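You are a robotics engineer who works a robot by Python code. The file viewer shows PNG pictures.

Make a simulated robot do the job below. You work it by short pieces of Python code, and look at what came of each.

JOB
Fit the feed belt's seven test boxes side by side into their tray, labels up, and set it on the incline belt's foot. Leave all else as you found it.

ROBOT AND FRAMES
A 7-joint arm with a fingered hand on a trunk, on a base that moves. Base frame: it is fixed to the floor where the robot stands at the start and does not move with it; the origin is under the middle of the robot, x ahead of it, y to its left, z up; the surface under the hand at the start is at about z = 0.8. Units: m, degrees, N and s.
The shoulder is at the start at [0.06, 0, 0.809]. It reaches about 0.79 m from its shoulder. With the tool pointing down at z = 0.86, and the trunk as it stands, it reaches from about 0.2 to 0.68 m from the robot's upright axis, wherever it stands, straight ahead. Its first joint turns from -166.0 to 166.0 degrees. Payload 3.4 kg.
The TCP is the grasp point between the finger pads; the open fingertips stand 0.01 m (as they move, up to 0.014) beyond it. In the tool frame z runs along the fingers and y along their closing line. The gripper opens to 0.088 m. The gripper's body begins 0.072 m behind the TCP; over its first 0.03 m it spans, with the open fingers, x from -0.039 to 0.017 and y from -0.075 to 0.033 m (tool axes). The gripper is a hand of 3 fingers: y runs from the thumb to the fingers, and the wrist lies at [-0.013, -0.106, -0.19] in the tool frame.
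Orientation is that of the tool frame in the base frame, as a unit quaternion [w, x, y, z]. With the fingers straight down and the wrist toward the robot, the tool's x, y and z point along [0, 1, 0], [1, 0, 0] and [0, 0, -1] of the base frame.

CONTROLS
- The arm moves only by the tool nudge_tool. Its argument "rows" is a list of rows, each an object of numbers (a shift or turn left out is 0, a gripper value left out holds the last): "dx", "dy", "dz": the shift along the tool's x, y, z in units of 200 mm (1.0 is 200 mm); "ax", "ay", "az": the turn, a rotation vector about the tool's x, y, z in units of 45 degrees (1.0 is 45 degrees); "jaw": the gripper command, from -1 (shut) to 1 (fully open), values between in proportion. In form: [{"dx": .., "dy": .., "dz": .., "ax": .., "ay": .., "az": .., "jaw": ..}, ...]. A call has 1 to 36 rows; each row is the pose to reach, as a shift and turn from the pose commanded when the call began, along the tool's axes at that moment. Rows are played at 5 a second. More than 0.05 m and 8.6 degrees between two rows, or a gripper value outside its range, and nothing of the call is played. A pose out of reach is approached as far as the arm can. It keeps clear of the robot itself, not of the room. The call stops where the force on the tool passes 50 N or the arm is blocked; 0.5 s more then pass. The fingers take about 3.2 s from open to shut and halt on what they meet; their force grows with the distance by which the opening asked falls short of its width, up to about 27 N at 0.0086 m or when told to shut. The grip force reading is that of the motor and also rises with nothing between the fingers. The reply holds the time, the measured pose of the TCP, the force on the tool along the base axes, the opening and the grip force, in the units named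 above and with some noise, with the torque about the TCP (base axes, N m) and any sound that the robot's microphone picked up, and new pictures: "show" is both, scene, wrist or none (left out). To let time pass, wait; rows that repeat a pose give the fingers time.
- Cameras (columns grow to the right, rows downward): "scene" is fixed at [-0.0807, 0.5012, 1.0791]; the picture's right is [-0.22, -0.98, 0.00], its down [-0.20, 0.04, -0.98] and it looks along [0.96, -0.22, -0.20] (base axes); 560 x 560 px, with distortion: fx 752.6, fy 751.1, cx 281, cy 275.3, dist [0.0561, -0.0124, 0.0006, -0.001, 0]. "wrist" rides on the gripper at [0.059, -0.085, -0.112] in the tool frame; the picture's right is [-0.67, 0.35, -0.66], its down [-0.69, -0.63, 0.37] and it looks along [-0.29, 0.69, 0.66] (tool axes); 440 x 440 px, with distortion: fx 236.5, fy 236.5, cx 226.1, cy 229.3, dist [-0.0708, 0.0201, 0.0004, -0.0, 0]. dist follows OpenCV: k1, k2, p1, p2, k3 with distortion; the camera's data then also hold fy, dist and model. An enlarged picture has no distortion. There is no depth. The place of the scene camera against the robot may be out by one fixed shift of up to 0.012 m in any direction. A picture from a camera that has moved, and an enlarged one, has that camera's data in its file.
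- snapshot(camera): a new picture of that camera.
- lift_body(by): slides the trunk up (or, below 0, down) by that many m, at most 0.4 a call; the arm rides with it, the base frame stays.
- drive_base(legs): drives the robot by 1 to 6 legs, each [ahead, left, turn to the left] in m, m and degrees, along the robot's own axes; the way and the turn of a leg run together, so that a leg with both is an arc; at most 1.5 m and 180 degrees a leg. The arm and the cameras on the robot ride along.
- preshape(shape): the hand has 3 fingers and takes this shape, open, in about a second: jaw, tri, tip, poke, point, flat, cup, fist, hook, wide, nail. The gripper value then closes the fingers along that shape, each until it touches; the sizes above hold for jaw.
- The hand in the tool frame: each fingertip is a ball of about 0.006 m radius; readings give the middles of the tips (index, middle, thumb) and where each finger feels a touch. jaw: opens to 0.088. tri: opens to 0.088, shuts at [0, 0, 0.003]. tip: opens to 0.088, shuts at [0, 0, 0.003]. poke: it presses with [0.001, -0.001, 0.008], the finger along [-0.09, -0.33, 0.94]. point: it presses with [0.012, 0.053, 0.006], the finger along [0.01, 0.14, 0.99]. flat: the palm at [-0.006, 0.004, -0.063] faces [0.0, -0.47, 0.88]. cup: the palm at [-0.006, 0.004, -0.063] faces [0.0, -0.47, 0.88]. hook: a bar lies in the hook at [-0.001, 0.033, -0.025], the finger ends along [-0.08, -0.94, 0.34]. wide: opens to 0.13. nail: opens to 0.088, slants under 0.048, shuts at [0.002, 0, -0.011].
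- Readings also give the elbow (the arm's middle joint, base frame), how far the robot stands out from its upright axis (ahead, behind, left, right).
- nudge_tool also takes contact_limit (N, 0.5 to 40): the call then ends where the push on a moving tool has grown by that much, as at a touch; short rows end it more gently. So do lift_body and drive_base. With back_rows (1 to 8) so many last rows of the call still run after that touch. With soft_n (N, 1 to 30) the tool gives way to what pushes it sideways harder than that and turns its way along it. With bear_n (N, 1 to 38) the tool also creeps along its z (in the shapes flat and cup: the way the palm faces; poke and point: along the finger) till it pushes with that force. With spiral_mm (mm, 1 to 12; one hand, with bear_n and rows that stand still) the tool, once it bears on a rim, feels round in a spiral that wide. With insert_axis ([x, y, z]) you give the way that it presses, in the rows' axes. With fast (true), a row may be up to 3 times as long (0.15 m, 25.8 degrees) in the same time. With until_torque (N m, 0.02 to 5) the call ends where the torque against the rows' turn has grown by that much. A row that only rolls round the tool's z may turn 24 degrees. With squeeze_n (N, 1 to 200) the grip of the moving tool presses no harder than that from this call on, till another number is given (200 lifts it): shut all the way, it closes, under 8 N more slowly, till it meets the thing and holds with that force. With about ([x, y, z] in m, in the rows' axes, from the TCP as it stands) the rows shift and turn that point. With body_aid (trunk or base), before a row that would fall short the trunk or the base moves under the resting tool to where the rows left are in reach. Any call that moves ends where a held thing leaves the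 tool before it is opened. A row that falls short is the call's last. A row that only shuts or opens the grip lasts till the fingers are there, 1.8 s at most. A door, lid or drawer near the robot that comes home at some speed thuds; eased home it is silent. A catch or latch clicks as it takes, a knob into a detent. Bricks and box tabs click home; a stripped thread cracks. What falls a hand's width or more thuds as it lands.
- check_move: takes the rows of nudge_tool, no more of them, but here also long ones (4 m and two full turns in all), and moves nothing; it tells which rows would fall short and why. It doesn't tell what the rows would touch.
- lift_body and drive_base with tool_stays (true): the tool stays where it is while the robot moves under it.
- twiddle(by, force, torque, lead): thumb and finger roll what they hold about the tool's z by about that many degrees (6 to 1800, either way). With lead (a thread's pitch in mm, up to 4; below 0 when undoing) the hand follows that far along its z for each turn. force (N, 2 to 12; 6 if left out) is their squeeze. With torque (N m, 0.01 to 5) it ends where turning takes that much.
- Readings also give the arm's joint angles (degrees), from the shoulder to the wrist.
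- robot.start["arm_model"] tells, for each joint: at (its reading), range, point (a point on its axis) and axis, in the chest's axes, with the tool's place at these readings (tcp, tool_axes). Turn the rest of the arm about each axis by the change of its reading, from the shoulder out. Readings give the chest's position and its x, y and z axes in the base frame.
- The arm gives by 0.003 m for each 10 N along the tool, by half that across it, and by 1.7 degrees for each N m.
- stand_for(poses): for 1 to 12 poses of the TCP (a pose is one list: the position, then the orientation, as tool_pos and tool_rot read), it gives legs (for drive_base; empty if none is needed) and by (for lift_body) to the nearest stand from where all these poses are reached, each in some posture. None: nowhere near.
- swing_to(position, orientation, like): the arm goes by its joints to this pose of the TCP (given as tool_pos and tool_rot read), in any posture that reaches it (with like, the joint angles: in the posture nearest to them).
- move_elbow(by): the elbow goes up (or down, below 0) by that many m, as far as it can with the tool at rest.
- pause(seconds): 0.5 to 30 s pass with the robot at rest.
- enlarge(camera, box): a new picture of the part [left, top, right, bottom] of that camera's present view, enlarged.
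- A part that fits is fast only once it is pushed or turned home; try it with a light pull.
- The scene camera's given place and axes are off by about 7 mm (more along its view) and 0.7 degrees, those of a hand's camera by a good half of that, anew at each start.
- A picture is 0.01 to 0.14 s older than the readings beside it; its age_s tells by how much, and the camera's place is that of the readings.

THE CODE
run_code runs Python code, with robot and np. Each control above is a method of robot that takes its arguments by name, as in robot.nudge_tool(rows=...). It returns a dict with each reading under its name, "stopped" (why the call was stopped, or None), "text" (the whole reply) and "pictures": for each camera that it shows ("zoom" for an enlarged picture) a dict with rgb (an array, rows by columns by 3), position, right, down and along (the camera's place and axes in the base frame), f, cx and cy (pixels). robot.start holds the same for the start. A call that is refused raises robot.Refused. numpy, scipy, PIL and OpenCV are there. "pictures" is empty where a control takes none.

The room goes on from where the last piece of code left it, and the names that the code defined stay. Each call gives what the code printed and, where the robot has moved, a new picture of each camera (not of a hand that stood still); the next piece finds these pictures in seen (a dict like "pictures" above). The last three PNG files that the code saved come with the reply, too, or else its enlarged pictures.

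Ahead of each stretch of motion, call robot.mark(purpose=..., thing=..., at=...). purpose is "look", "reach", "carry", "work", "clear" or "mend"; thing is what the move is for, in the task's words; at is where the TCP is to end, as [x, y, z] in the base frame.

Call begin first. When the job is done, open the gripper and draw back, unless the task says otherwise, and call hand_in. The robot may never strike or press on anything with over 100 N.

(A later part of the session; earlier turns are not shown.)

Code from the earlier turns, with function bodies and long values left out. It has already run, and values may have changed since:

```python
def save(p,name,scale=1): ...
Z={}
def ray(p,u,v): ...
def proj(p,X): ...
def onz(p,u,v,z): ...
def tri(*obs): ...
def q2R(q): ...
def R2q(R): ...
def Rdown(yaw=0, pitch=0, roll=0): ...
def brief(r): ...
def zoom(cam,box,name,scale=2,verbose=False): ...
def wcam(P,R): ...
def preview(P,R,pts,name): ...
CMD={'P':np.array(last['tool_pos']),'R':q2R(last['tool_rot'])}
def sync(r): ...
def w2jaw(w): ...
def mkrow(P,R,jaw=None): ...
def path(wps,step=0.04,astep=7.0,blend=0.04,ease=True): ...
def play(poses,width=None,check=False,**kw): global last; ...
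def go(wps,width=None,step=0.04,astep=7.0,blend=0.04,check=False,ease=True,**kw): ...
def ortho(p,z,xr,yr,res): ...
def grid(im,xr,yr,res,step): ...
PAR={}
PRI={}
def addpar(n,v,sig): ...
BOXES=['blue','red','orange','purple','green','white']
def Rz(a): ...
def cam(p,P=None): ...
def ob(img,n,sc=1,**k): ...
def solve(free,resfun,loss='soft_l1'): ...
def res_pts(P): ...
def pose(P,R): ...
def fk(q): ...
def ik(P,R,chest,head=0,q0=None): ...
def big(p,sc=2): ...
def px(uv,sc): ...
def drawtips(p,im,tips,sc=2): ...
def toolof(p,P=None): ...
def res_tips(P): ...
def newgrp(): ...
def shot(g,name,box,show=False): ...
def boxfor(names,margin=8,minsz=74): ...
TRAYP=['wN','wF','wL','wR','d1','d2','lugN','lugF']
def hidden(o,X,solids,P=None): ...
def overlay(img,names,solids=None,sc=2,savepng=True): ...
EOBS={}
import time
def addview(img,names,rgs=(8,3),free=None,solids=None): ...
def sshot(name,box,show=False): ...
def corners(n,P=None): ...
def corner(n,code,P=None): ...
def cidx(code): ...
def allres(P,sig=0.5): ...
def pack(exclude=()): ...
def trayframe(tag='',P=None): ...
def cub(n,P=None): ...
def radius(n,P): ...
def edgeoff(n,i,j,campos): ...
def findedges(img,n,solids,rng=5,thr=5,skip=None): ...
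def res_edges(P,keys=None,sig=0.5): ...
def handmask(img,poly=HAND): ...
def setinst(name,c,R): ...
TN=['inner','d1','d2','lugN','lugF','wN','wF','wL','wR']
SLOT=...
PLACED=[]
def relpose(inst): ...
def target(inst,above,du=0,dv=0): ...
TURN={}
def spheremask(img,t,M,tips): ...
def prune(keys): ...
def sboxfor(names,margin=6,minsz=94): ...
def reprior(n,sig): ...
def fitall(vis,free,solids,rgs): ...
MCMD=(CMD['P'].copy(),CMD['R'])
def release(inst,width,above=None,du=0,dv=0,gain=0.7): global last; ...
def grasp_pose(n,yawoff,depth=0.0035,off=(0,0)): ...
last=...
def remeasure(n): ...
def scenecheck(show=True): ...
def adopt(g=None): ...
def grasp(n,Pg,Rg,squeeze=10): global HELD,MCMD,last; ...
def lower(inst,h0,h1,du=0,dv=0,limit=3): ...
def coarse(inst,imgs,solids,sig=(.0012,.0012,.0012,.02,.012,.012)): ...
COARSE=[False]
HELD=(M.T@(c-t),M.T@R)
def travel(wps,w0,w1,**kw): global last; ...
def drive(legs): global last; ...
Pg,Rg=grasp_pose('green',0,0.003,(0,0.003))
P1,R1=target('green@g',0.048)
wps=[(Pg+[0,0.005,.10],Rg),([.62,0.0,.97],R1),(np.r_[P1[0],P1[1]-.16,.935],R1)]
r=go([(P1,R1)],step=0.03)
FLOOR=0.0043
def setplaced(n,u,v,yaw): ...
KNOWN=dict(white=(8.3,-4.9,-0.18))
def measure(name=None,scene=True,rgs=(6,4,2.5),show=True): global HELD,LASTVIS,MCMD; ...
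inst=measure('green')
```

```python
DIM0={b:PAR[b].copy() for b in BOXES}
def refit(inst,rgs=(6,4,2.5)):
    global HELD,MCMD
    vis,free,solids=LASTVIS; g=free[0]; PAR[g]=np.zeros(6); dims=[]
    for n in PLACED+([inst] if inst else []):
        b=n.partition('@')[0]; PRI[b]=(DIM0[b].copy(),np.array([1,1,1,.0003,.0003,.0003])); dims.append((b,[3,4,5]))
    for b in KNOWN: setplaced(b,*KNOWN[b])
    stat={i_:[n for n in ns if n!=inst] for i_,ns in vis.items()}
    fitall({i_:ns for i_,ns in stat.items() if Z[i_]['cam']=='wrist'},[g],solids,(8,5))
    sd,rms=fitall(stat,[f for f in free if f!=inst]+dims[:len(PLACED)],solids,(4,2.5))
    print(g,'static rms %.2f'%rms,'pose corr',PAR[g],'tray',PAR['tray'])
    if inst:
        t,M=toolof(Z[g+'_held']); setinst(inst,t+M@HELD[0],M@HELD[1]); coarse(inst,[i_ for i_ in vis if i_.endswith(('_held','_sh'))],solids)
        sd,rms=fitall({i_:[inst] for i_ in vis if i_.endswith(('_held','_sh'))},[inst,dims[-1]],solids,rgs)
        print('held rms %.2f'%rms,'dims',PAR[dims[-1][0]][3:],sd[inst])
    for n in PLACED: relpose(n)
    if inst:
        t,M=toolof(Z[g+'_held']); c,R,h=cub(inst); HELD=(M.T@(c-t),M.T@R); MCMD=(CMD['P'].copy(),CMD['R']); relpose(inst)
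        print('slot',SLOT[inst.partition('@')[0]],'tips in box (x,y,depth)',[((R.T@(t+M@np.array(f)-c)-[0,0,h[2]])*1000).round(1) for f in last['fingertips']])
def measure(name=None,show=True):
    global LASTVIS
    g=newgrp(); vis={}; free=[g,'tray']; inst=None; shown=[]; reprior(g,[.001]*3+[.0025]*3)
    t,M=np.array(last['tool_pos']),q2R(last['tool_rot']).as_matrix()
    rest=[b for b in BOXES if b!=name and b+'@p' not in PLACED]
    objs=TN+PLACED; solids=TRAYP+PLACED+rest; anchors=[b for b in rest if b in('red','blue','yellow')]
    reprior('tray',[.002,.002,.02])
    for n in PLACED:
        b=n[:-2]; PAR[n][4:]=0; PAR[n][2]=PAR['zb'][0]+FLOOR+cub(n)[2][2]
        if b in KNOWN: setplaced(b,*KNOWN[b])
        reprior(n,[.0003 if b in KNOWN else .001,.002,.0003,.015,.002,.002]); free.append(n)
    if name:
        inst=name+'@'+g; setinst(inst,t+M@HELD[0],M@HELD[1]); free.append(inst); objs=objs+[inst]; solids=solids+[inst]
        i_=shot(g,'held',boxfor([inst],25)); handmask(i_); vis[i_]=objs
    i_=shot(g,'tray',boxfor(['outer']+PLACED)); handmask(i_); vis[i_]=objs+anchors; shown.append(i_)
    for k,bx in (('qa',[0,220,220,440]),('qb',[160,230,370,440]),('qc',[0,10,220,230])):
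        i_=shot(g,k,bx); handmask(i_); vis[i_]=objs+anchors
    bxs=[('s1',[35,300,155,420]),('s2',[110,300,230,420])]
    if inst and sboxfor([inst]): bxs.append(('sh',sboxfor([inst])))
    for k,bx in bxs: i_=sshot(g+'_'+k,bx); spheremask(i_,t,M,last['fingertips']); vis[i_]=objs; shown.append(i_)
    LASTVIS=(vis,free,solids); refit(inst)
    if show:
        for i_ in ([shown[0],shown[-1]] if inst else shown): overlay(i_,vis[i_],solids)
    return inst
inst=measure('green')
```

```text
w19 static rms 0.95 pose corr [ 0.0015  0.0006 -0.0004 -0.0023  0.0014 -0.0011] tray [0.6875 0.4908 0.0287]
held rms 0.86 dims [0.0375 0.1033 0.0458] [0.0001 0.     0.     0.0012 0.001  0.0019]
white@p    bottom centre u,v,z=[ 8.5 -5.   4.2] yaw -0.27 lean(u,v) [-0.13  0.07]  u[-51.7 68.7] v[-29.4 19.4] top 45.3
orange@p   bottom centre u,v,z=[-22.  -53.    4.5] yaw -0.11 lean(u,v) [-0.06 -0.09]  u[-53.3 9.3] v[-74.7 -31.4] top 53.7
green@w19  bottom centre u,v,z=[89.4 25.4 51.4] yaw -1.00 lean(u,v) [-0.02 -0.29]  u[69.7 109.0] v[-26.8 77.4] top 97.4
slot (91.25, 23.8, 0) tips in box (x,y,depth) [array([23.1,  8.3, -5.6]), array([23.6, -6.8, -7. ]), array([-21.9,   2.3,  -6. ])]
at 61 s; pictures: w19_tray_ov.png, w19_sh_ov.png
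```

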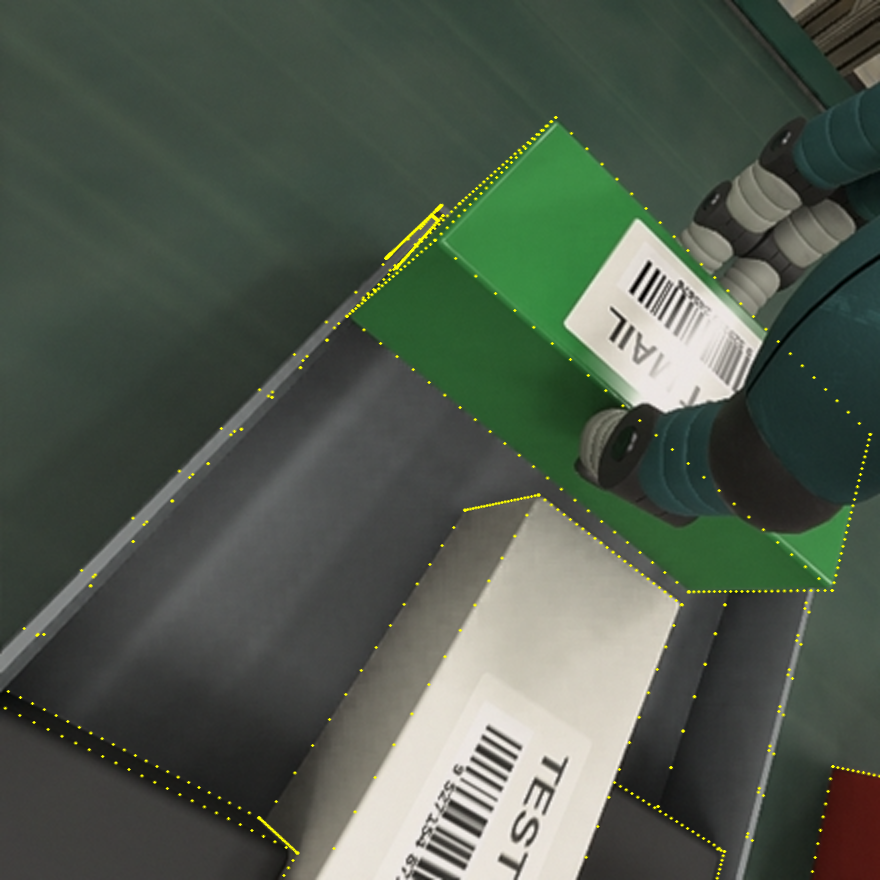

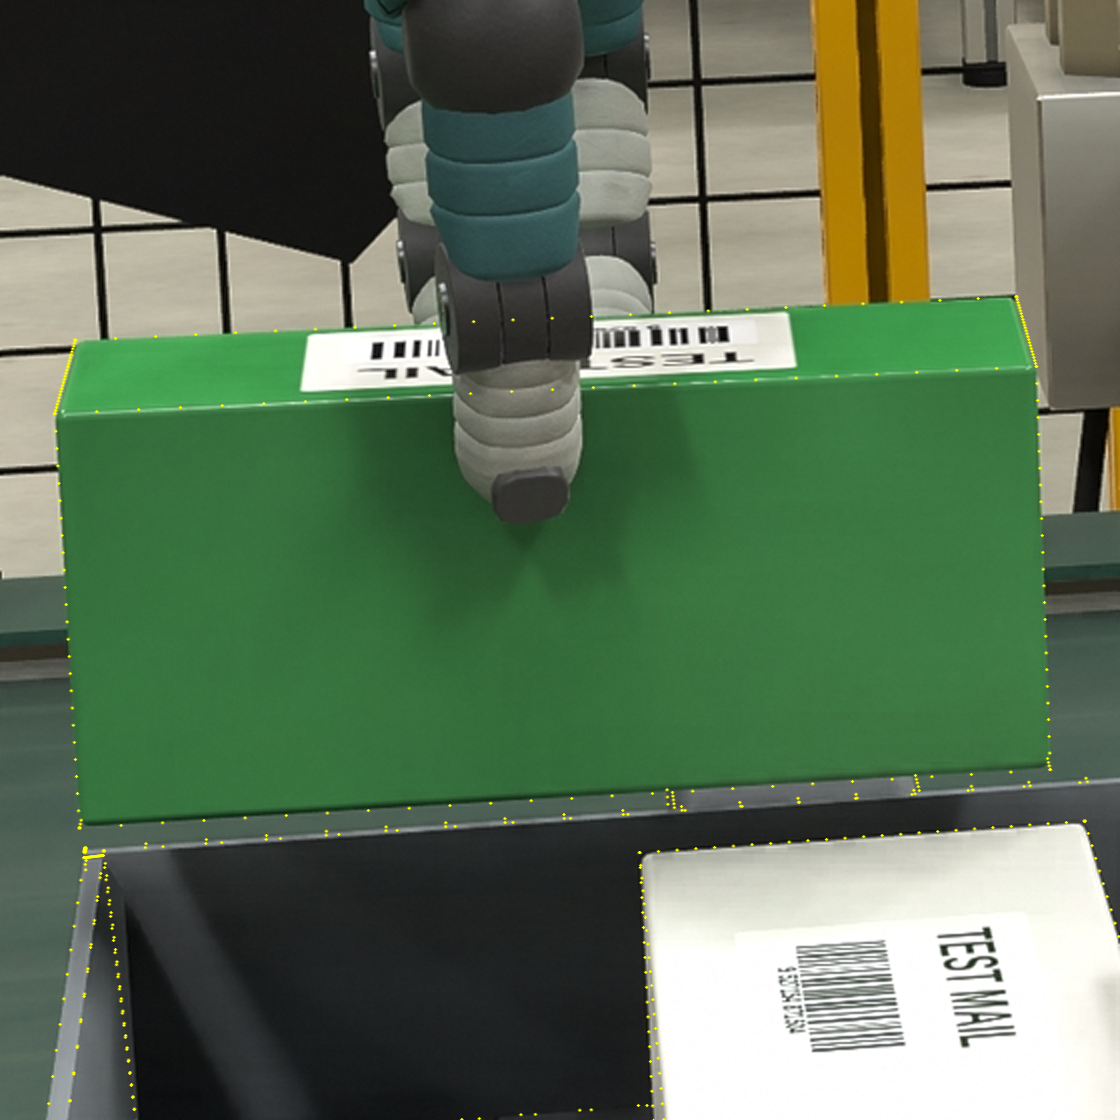

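```python
SLOT.update(green=(91.0,23.2,0))
r=lower(inst,0.045,0.004,du=0.2)
inst=measure('green')
```

```text
stopped None; clock 63.3; tool_pos [0.7811, 0.5189, 0.8502]; tool_rot [0.001, 0.69, 0.724, -0.004]; ft_force [-1.3, 0.4, -0.3]; torque [-0.04, 0.01, -0.03]; grip_width 0.0308; grasp_force 11.8; joint angles [-46.7, 58.1, -36.0, 61.8, 20.6, 33.4, 17.7]; elbow [0.3869, 0.4161, 1.1262]; robot x, y, heading [0.1505, 0.2594, -0.0]; chest position [0.1499, 0.262, 1.0088]; stands out [0.681, 0.266, 0.334, 0.267]; 
w20 static rms 0.63 pose corr [-0.0006  0.0015  0.0002  0.0019 -0.0049  0.012 ] tray [0.6876 0.4909 0.0288]
held rms 1.50 dims [0.0376 0.1031 0.0458] [0.0001 0.     0.0001 0.0016 0.0013 0.0024]
white@p    bottom centre u,v,z=[ 7.  -4.8  4.4] yaw -0.31 lean(u,v) [-0.04 -0.07]  u[-53.2 67.2] v[-29.3 19.6] top 45.7
orange@p   bottom centre u,v,z=[-21.7 -53.    4.5] yaw -0.11 lean(u,v) [-0.06 -0.15]  u[-53.0 9.5] v[-74.7 -31.4] top 53.6
green@w20  bottom centre u,v,z=[89.7 22.9  7.6] yaw 0.46 lean(u,v) [0.06 0.54]  u[70.5 109.0] v[-28.8 75.0] top 53.9
slot (91.0, 23.2, 0) tips in box (x,y,depth) [array([22.8,  9.1, -5. ]), array([22.3, -5.1, -6.4]), array([-23. ,   3.9,  -6.1])]
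at 63 s; pictures: scene, wrist, w20_tray_ov.png, w20_sh_ov.png
```

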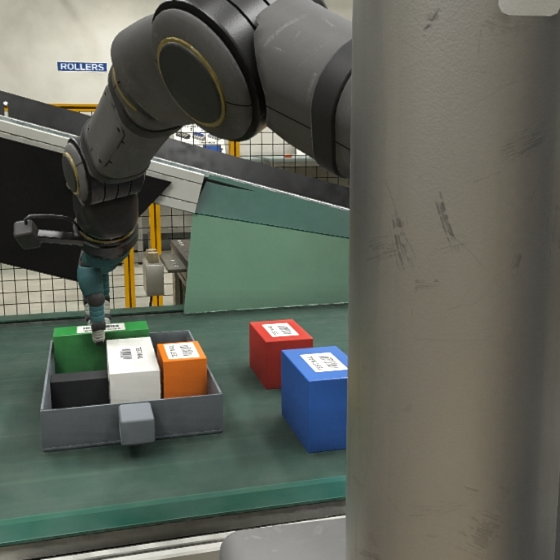

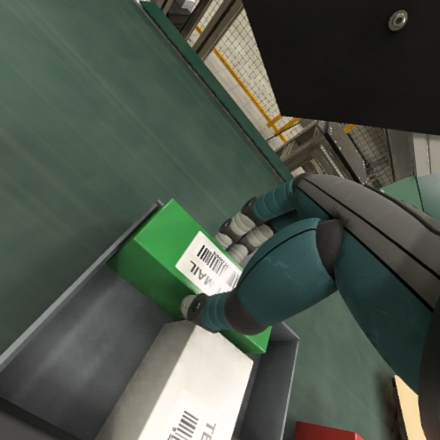

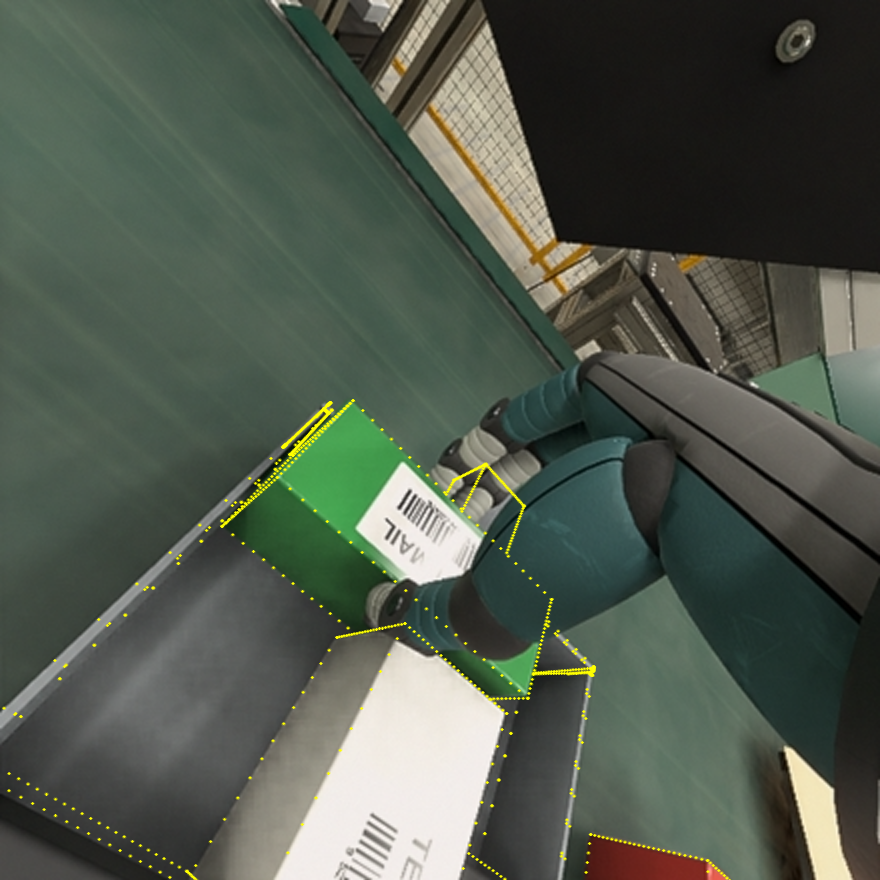

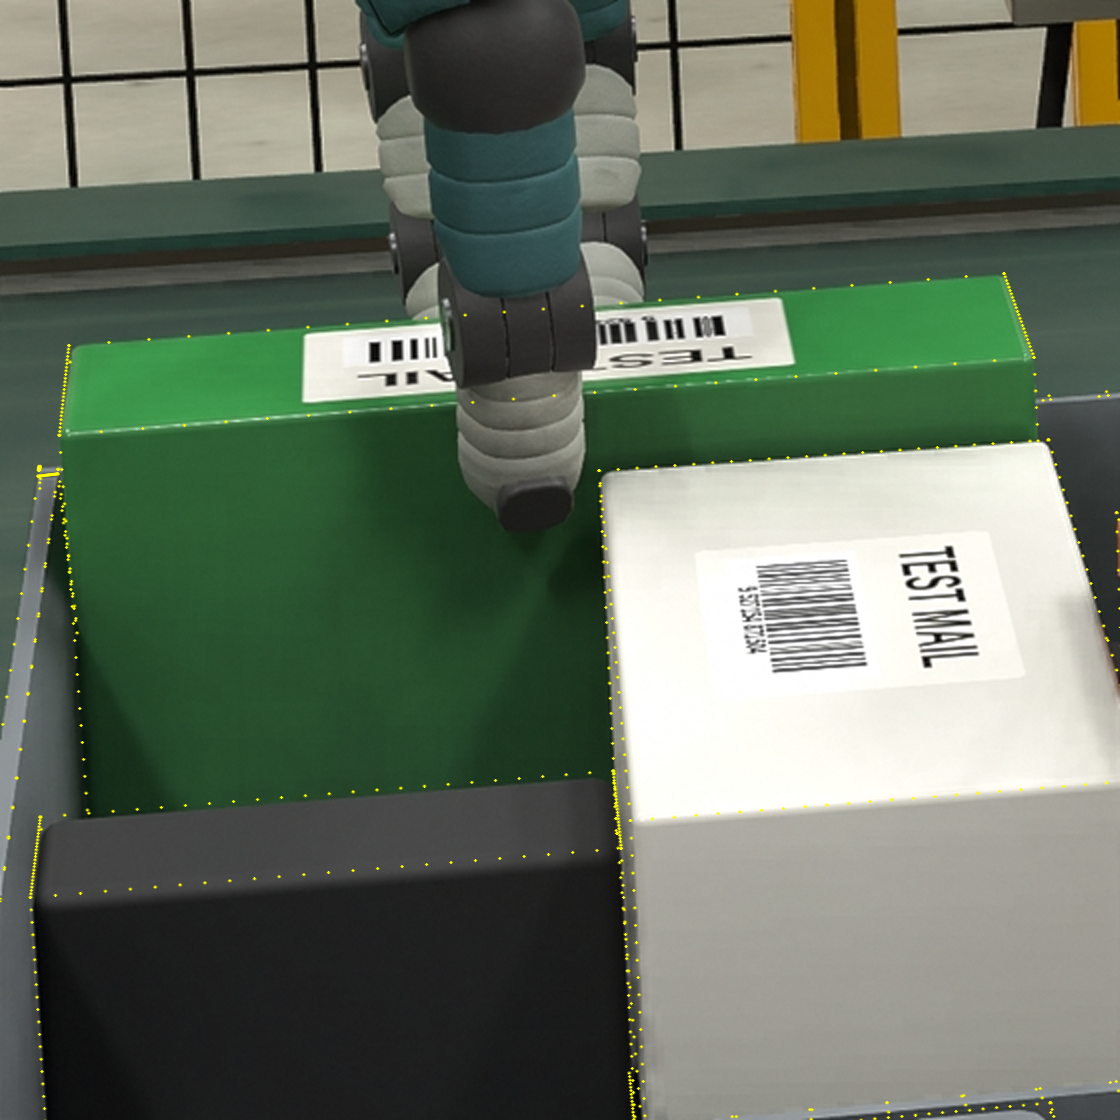

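```python
def inliers(keys):
    tot=0
    for k in keys:
        E=EOBS[k]
        if not E: continue
        c=cam(Z[k[0]]); C=corners(k[1]); Rr=cub(k[1])[1]*radius(k[1],PAR)
        for i,j,pts,eo,w in E:
            a,b=proj(c,C[[i,j]]+Rr@eo); t=(b-a)/np.linalg.norm(b-a); d=(pts-a)@[-t[1],t[0]]; tot+=np.exp(-d*d/2/0.6**2).sum()/w
    return tot
def refit(inst,rgs=(6,4,2.5),verbose=False):
    global HELD,MCMD
    vis,free,solids=LASTVIS; g=free[0]; dims=[]
    for n in PLACED+([inst] if inst else []):
        b=n.partition('@')[0]; PAR[b]=DIM0[b].copy(); PRI[b]=(DIM0[b].copy(),np.array([1,1,1,.0002,.0002,.0002])); dims.append((b,[3,4,5]))
    stat={i_:[n for n in ns if n!=inst] for i_,ns in vis.items()}
    fitall({i_:TN for i_ in stat if Z[i_]['cam']=='scene'},['tray'],solids,(8,4,2.5))
    for b in KNOWN: setplaced(b,*KNOWN[b]); reprior(b+'@p',[.0003,.001,.0003,.01,.002,.002])
    wv={i_:[n for n in ns if not(n in PLACED and n[:-2] not in KNOWN)] for i_,ns in stat.items() if i_[-3:] in('_qa','_qb','_qc')}; keys=[(i_,n) for i_ in wv for n in wv[i_]]; res=[]
    for dx,dy in [(0,0),(1.5,.8),(-1.5,.8),(0,2),(1.5,-1),(-1.5,-1)]:
        PAR[g]=np.array([dx/1000,dy/1000,0,0,0,0]); fitall(wv,[(g,[0,1,2])],solids,(4,)); fitall(wv,[g],solids,(3,2))
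        res.append((inliers(keys)-0.5*np.square(PAR[g]/PRI[g][1]).sum(),PAR[g].copy()))
    res.sort(key=lambda a:-a[0]); PAR[g]=res[0][1]
    if verbose:
        for a in res: print(round(a[0],1),a[1])
    print(g,'scores',[round(a[0]) for a in res],'pose corr',PAR[g],'tray',PAR['tray'])
    fitall({i_:[n for n in PLACED if Z[i_]['cam']=='wrist' or n!='white@p'] for i_ in stat},PLACED+dims[:len(PLACED)],solids,(5,2.5))
    if inst:
        t,M=toolof(Z[g+'_held']); setinst(inst,t+M@HELD[0],M@HELD[1]); coarse(inst,[i_ for i_ in vis if i_.endswith(('_held','_sh'))],solids)
        sd,rms=fitall({i_:[inst] for i_ in vis if i_.endswith(('_held','_sh'))},[inst,dims[-1]],solids,rgs)
        print('held rms %.2f'%rms,'dims',PAR[dims[-1][0]][3:])
    for n in PLACED: relpose(n)
    if inst:
        t,M=toolof(Z[g+'_held']); c,R,h=cub(inst); HELD=(M.T@(c-t),M.T@R); MCMD=(CMD['P'].copy(),CMD['R']); relpose(inst)
        print('slot',SLOT[inst.partition('@')[0]],'tips in box (x,y,depth)',[((R.T@(t+M@np.array(f)-c)-[0,0,h[2]])*1000).round(1) for f in last['fingertips']])
t,M=toolof(Z['w19_held']); c,R,h=cub('green@w19'); HELD=(M.T@(c-t),M.T@R)
DIM0['green'][3:]=[.0376,.103,.0454]
t0=time.time(); refit(inst,verbose=True); print(time.time()-t0)
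for k in ('qa','qb','held'): overlay('w20_'+k,LASTVIS[0]['w20_'+k],LASTVIS[2])
```

```text
86.6 [ 0.0019  0.0004 -0.0011 -0.0013 -0.0023 -0.0004]
86.6 [ 0.0019  0.0004 -0.0011 -0.0013 -0.0023 -0.0004]
86.6 [ 0.0019  0.0004 -0.0011 -0.0013 -0.0025 -0.0004]
86.5 [ 0.0019  0.0004 -0.0011 -0.0013 -0.0023 -0.0004]
60.9 [ 0.0013  0.0007 -0.0008 -0.0008 -0.0023  0.0026]
50.1 [ 0.      0.0005 -0.0008 -0.0003 -0.0021  0.0007]
w20 scores [87, 87, 87, 86, 61, 50] pose corr [ 0.0019  0.0004 -0.0011 -0.0013 -0.0023 -0.0004] tray [0.6876 0.4909 0.0288]
held rms 1.21 dims [0.0374 0.1032 0.0455]
white@p    bottom centre u,v,z=[ 8.6 -4.8  4.5] yaw -0.37 lean(u,v) [-0.02  0.1 ]  u[-51.5 68.7] v[-29.2 19.6] top 45.4
orange@p   bottom centre u,v,z=[-21.7 -53.    4.5] yaw -0.10 lean(u,v) [-0.07 -0.14]  u[-53.0 9.5] v[-74.7 -31.4] top 53.6
green@w20  bottom centre u,v,z=[91.6 22.7  7.4] yaw -0.07 lean(u,v) [0.02 0.62]  u[72.8 110.3] v[-28.9 74.8] top 53.5
slot (91.0, 23.2, 0) tips in box (x,y,depth) [array([23.5,  8. , -6. ]), array([22.9, -6.2, -7.3]), array([-22.4,   2.9,  -6.8])]
6.718923568725586
at 63 s; pictures: w20_qa_ov.png, w20_qb_ov.png, w20_held_ov.png
```

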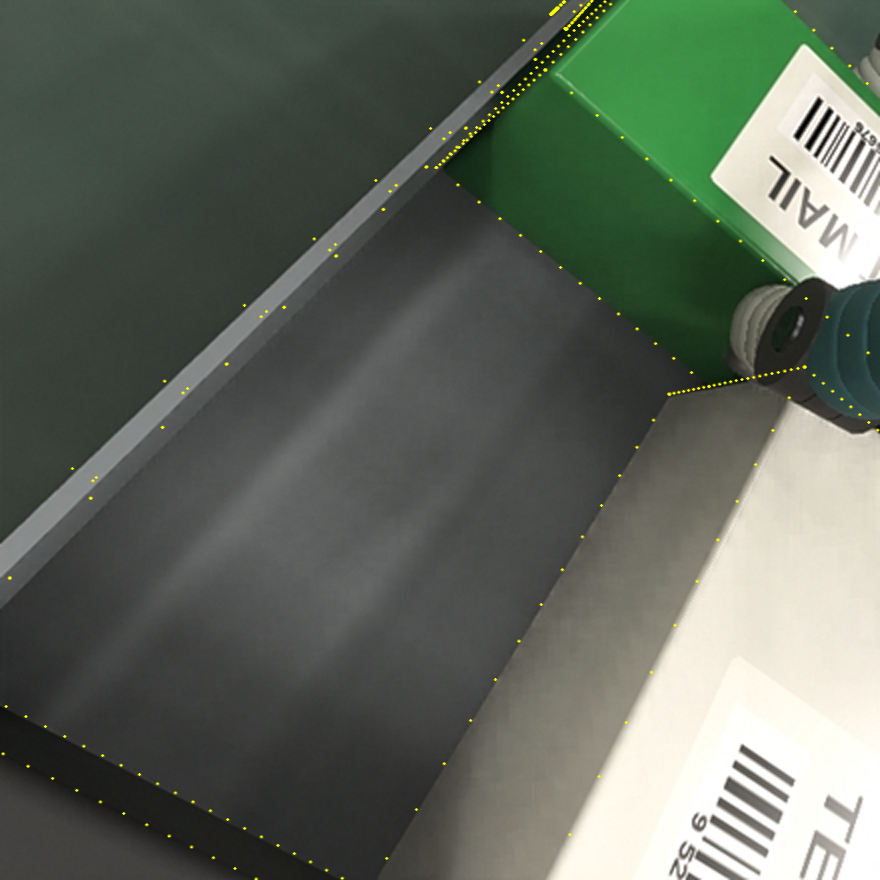

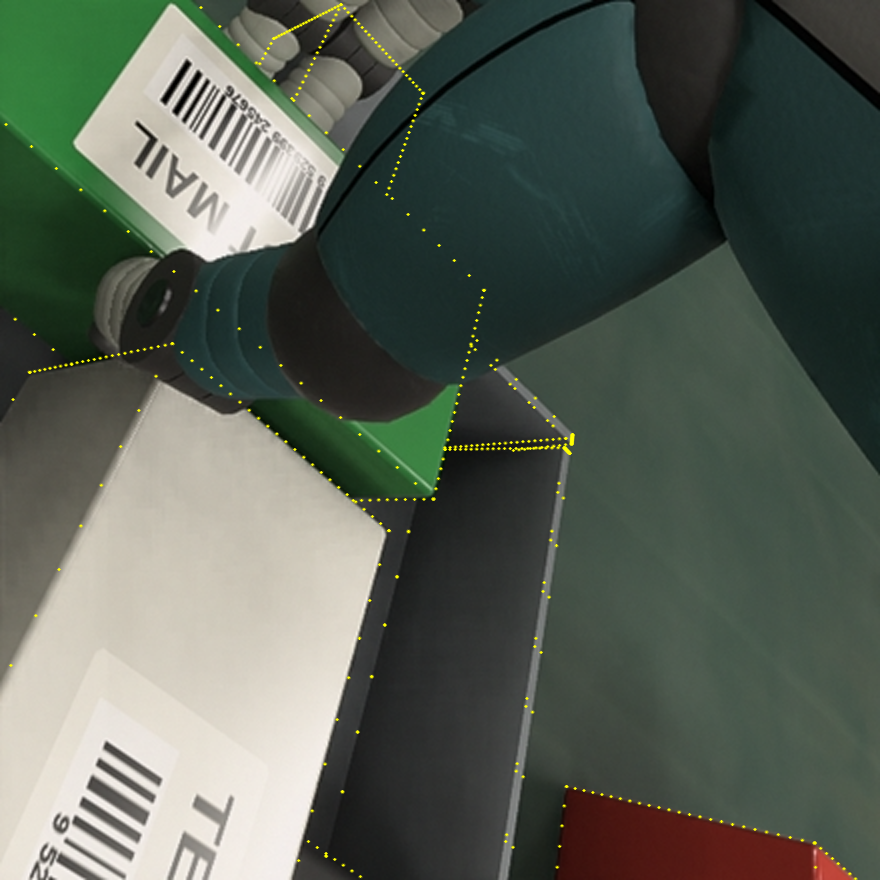

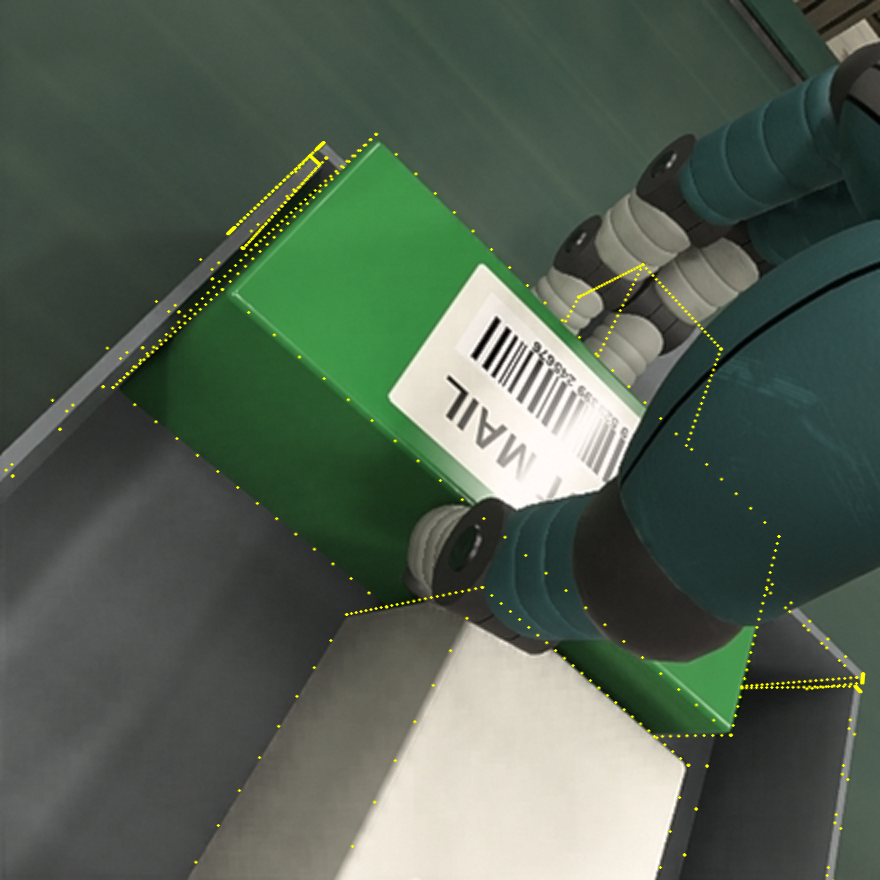

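```python
r=release(inst,0.046,above=0.003,du=0.1,dv=0.1,gain=0.6)
assert r['grasp_force']<2 and not r['stopped']
Pg,Rg=grasp_pose('yellow',90,0.003)
robot.mark(purpose='reach',thing='yellow test box',at=list(Pg))
travel([(CMD['P']+[0,0,.065],CMD['R']),(Pg+[0.01,-.005,.08],Rg),(Pg+[0,0,.035],Rg)],0.046,0.085)
e=remeasure('yellow')
sshot('chk',[35,270,230,465],True)
```

```text
released None 0.0462 0.0 [-0.2, 0.1, -0.1] None []
stopped None; clock 69.0; tool_pos [0.5304, 0.6699, 0.8887]; tool_rot [0.001, -0.016, 1.0, 0.001]; ft_force [-0.2, 0.2, 0.1]; torque [-0.03, 0.0, -0.03]; grip_width 0.0814; grasp_force 0.0; joint angles [-32.6, 33.1, 12.6, 88.6, 34.4, 39.0, -73.6]; elbow [0.3505, 0.358, 1.2111]; robot x, y, heading [0.1505, 0.2594, -0.0]; chest position [0.1497, 0.262, 1.0086]; stands out [0.446, 0.266, 0.474, 0.267]; 
w21 [-0.0007  0.0008 -0.0002  0.0007 -0.0017  0.0013] tcp-cmd [-0.0002  0.0024 -0.0002] rot err [ 0.08 -0.13  0.17] tips [array([-6.4, 51.5, 29.2]), array([ 8.1, 51.6, 29.3]), array([ -0.9, -44.5,  29.1])]
at 69 s; pictures: scene, wrist, w21_pre_ov.png, chk.png
```

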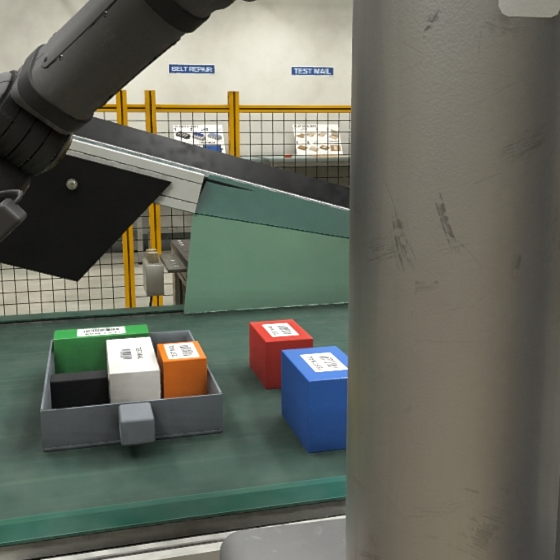

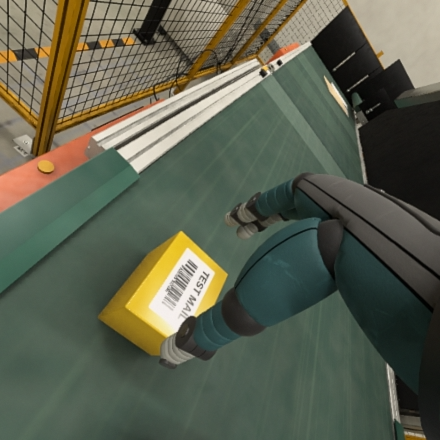

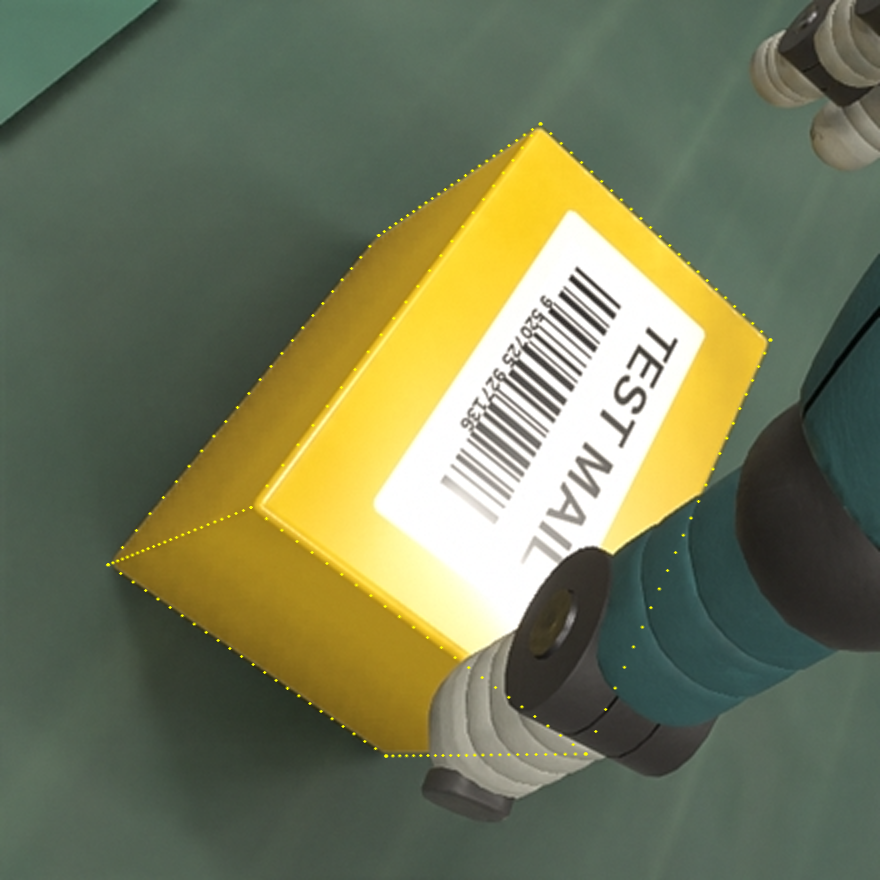

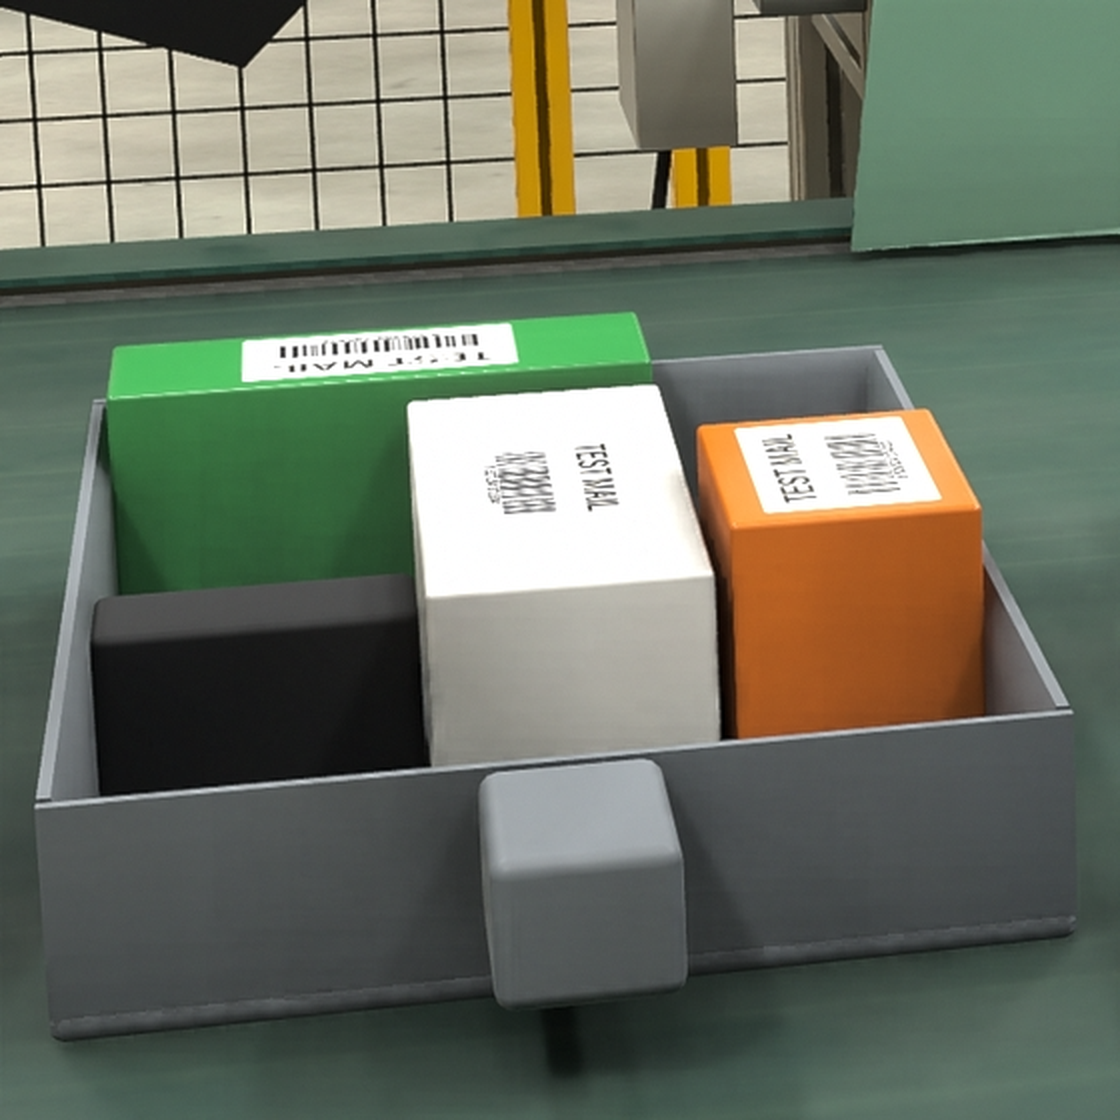

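```python
adopt(); SLOT.update(yellow=(36.4,47.6,90)); TURN.update(yellow=-90,purple=90,blue=-90)
assert grasp('yellow',Pg,Rg,11)
P1,R1=target('yellow@g',0.053)
robot.mark(purpose='carry',thing='yellow test box',at=list(target('yellow@g',0.003)[0]))
wps=[(Pg+[0,0,.085],Rg),(np.r_[P1[:2],Pg[2]+.09],R1),(P1,R1)]
assert 'every row' in go(wps,step=0.035,blend=0.03,check=True)['text']
r=go(wps,step=0.035,blend=0.03); brief(r); assert not r['stopped']
COARSE[0]=True; inst=measure('yellow'); COARSE[0]=False
```

```text
grasp None 0.0647 10.9 [[0.0053, 0.0346, 0.0025], [-0.0085, 0.0348, 0.0033], [-0.0005, -0.0314, 0.0036]] [-0.12, -0.27, 0.29]
every row is in reach
fingertips at the last pose, as now bent (base frame): [[0.762, 0.543, 0.907], [0.763, 0.529, 0.908], [0.687, 0.536, 0.908]]
stopped None; clock 75.8; tool_pos [0.7228, 0.5368, 0.9106]; tool_rot [0.001, 0.699, 0.716, -0.003]; ft_force [-0.1, -0.7, -0.5]; torque [0.02, -0.02, -0.02]; grip_width 0.064; grasp_force 11.3; joint angles [-57.3, 43.1, -37.7, 76.1, 9.3, 35.1, 27.4]; elbow [0.3345, 0.4149, 1.1794]; robot x, y, heading [0.1505, 0.2594, -0.0]; chest position [0.1499, 0.262, 1.0085]; stands out [0.633, 0.266, 0.353, 0.267]; 
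w22 scores [195, 195, 195, 195, 195, 195] pose corr [ 0.0004  0.0012  0.0009  0.0004 -0.0001 -0.0003] tray [0.6876 0.4908 0.0287]
held rms 0.67 dims [0.0532 0.0684 0.0572]
white@p    bottom centre u,v,z=[ 8.3 -4.7  4.4] yaw -0.32 lean(u,v) [ 0.02 -0.01]  u[-51.7 68.4] v[-29.1 19.7] top 45.6
orange@p   bottom centre u,v,z=[-21.  -53.    4.4] yaw 0.04 lean(u,v) [-0.03 -0.32]  u[-52.3 10.2] v[-74.7 -31.5] top 53.5
green@p    bottom centre u,v,z=[90.1 23.2  4.1] yaw 0.06 lean(u,v) [-0.21 -0.07]  u[71.0 109.1] v[-28.4 74.7] top 49.6
yellow@w22 bottom centre u,v,z=[38.2 44.3 56.2] yaw -0.25 lean(u,v) [ 0.21 -0.12]  u[3.9 72.7] v[17.4 71.0] top 113.7
slot (36.4, 47.6, 90) tips in box (x,y,depth) [array([-5.8, 37.2, -6.4]), array([ 8.4, 38.3, -6.2]), array([ -1.3, -38.2,  -6.6])]
at 76 s; pictures: scene, wrist, w22_tray_ov.png, w22_sh_ov.png
```

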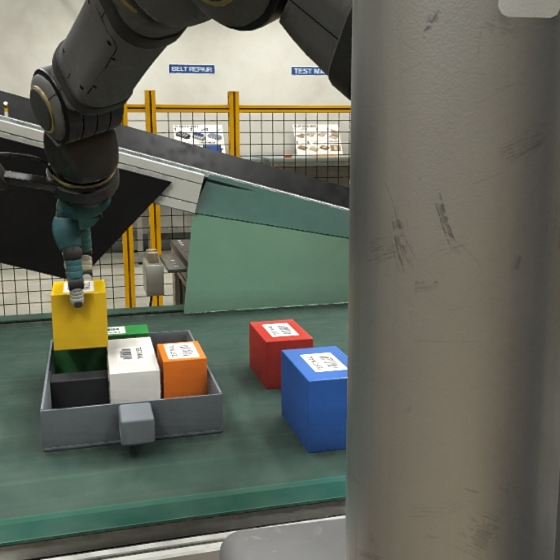

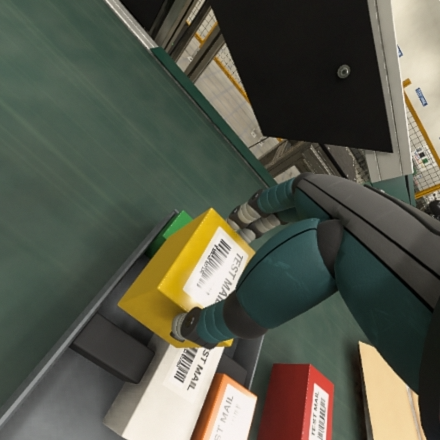

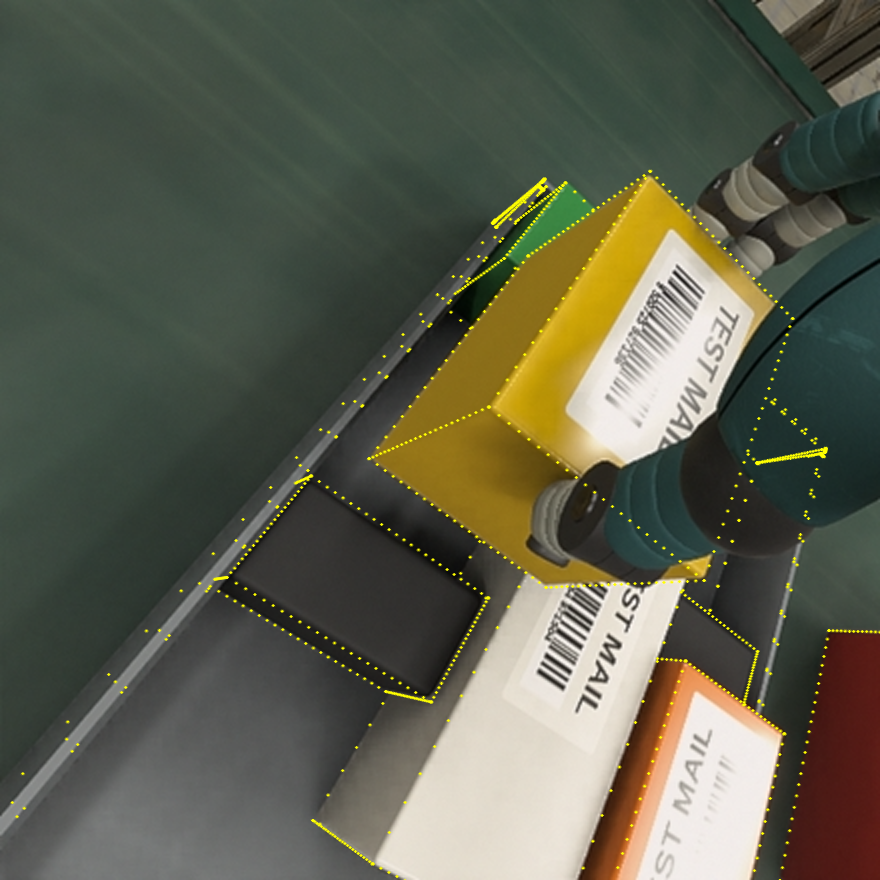

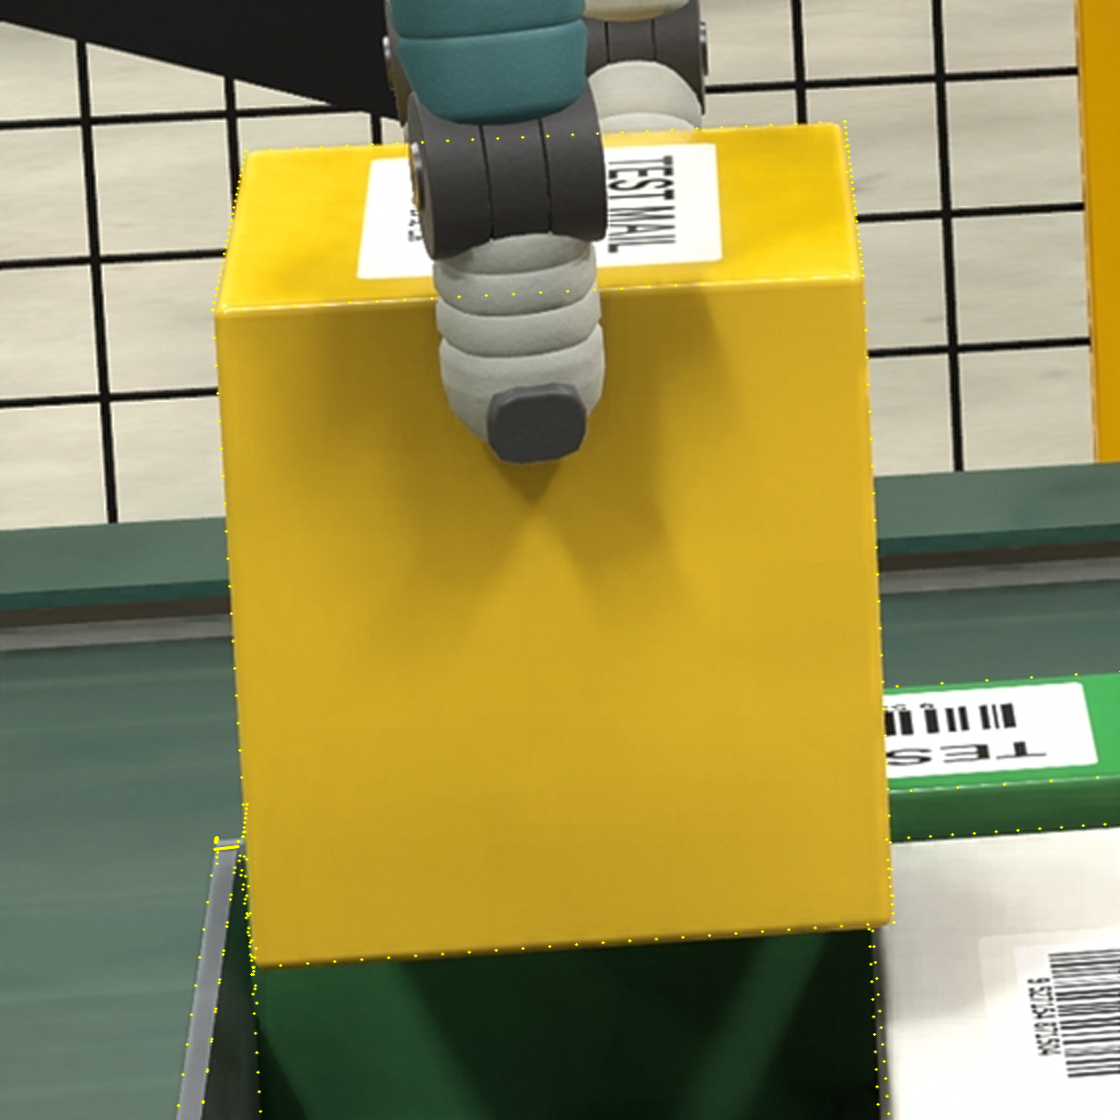

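```python
KNOWN.update(orange=(-21.0,-53.0,0.0),white=(8.3,-4.8,-0.3))
SLOT.update(yellow=(35.8,47.7,90))
r=play([target(inst,0.051,0,0.4),target(inst,0.0485,0,0.4)]); brief(r)
inst=measure('yellow',show=False); g=inst.split('@')[1]
i_=shot(g,'z',[130,195,204,269]); overlay(i_,TN+PLACED+[inst],LASTVIS[2]);
```

```text
stopped None; clock 76.5; tool_pos [0.7193, 0.5395, 0.9068]; tool_rot [0.001, 0.699, 0.716, -0.003]; ft_force [0.2, -0.2, -0.9]; torque [0.02, 0.0, 0.02]; grip_width 0.064; grasp_force 10.9; joint angles [-58.0, 43.4, -37.8, 76.7, 9.1, 34.5, 28.1]; elbow [0.3329, 0.4185, 1.1814]; robot x, y, heading [0.1505, 0.2594, -0.0]; chest position [0.1499, 0.262, 1.0085]; stands out [0.63, 0.266, 0.357, 0.267]; 
w23 scores [214, 214, 214, 214, 214, 213] pose corr [ 0.0008  0.0007  0.0004 -0.0009 -0.0018  0.0003] tray [0.6876 0.4908 0.0288]
held rms 0.65 dims [0.0533 0.0685 0.0572]
white@p    bottom centre u,v,z=[ 8.3 -4.7  4.4] yaw -0.38 lean(u,v) [0.01 0.01]  u[-51.8 68.4] v[-29.1 19.7] top 45.5
orange@p   bottom centre u,v,z=[-21.  -53.    4.4] yaw 0.05 lean(u,v) [-0.04 -0.31]  u[-52.3 10.2] v[-74.7 -31.5] top 53.5
green@p    bottom centre u,v,z=[88.8 23.1  4. ] yaw 0.04 lean(u,v) [0.23 0.03]  u[70.1 107.6] v[-28.5 74.6] top 49.4
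yellow@w23 bottom centre u,v,z=[35.6 47.9 52. ] yaw -0.34 lean(u,v) [ 0.2  -0.04]  u[1.2 70.2] v[21.0 74.7] top 109.3
slot (35.8, 47.7, 90) tips in box (x,y,depth) [array([-6. , 37.3, -6.7]), array([ 8.2, 38.4, -6.6]), array([ -1.3, -38.1,  -7. ])]
at 77 s; pictures: scene, wrist, w23_z_ov.png
```

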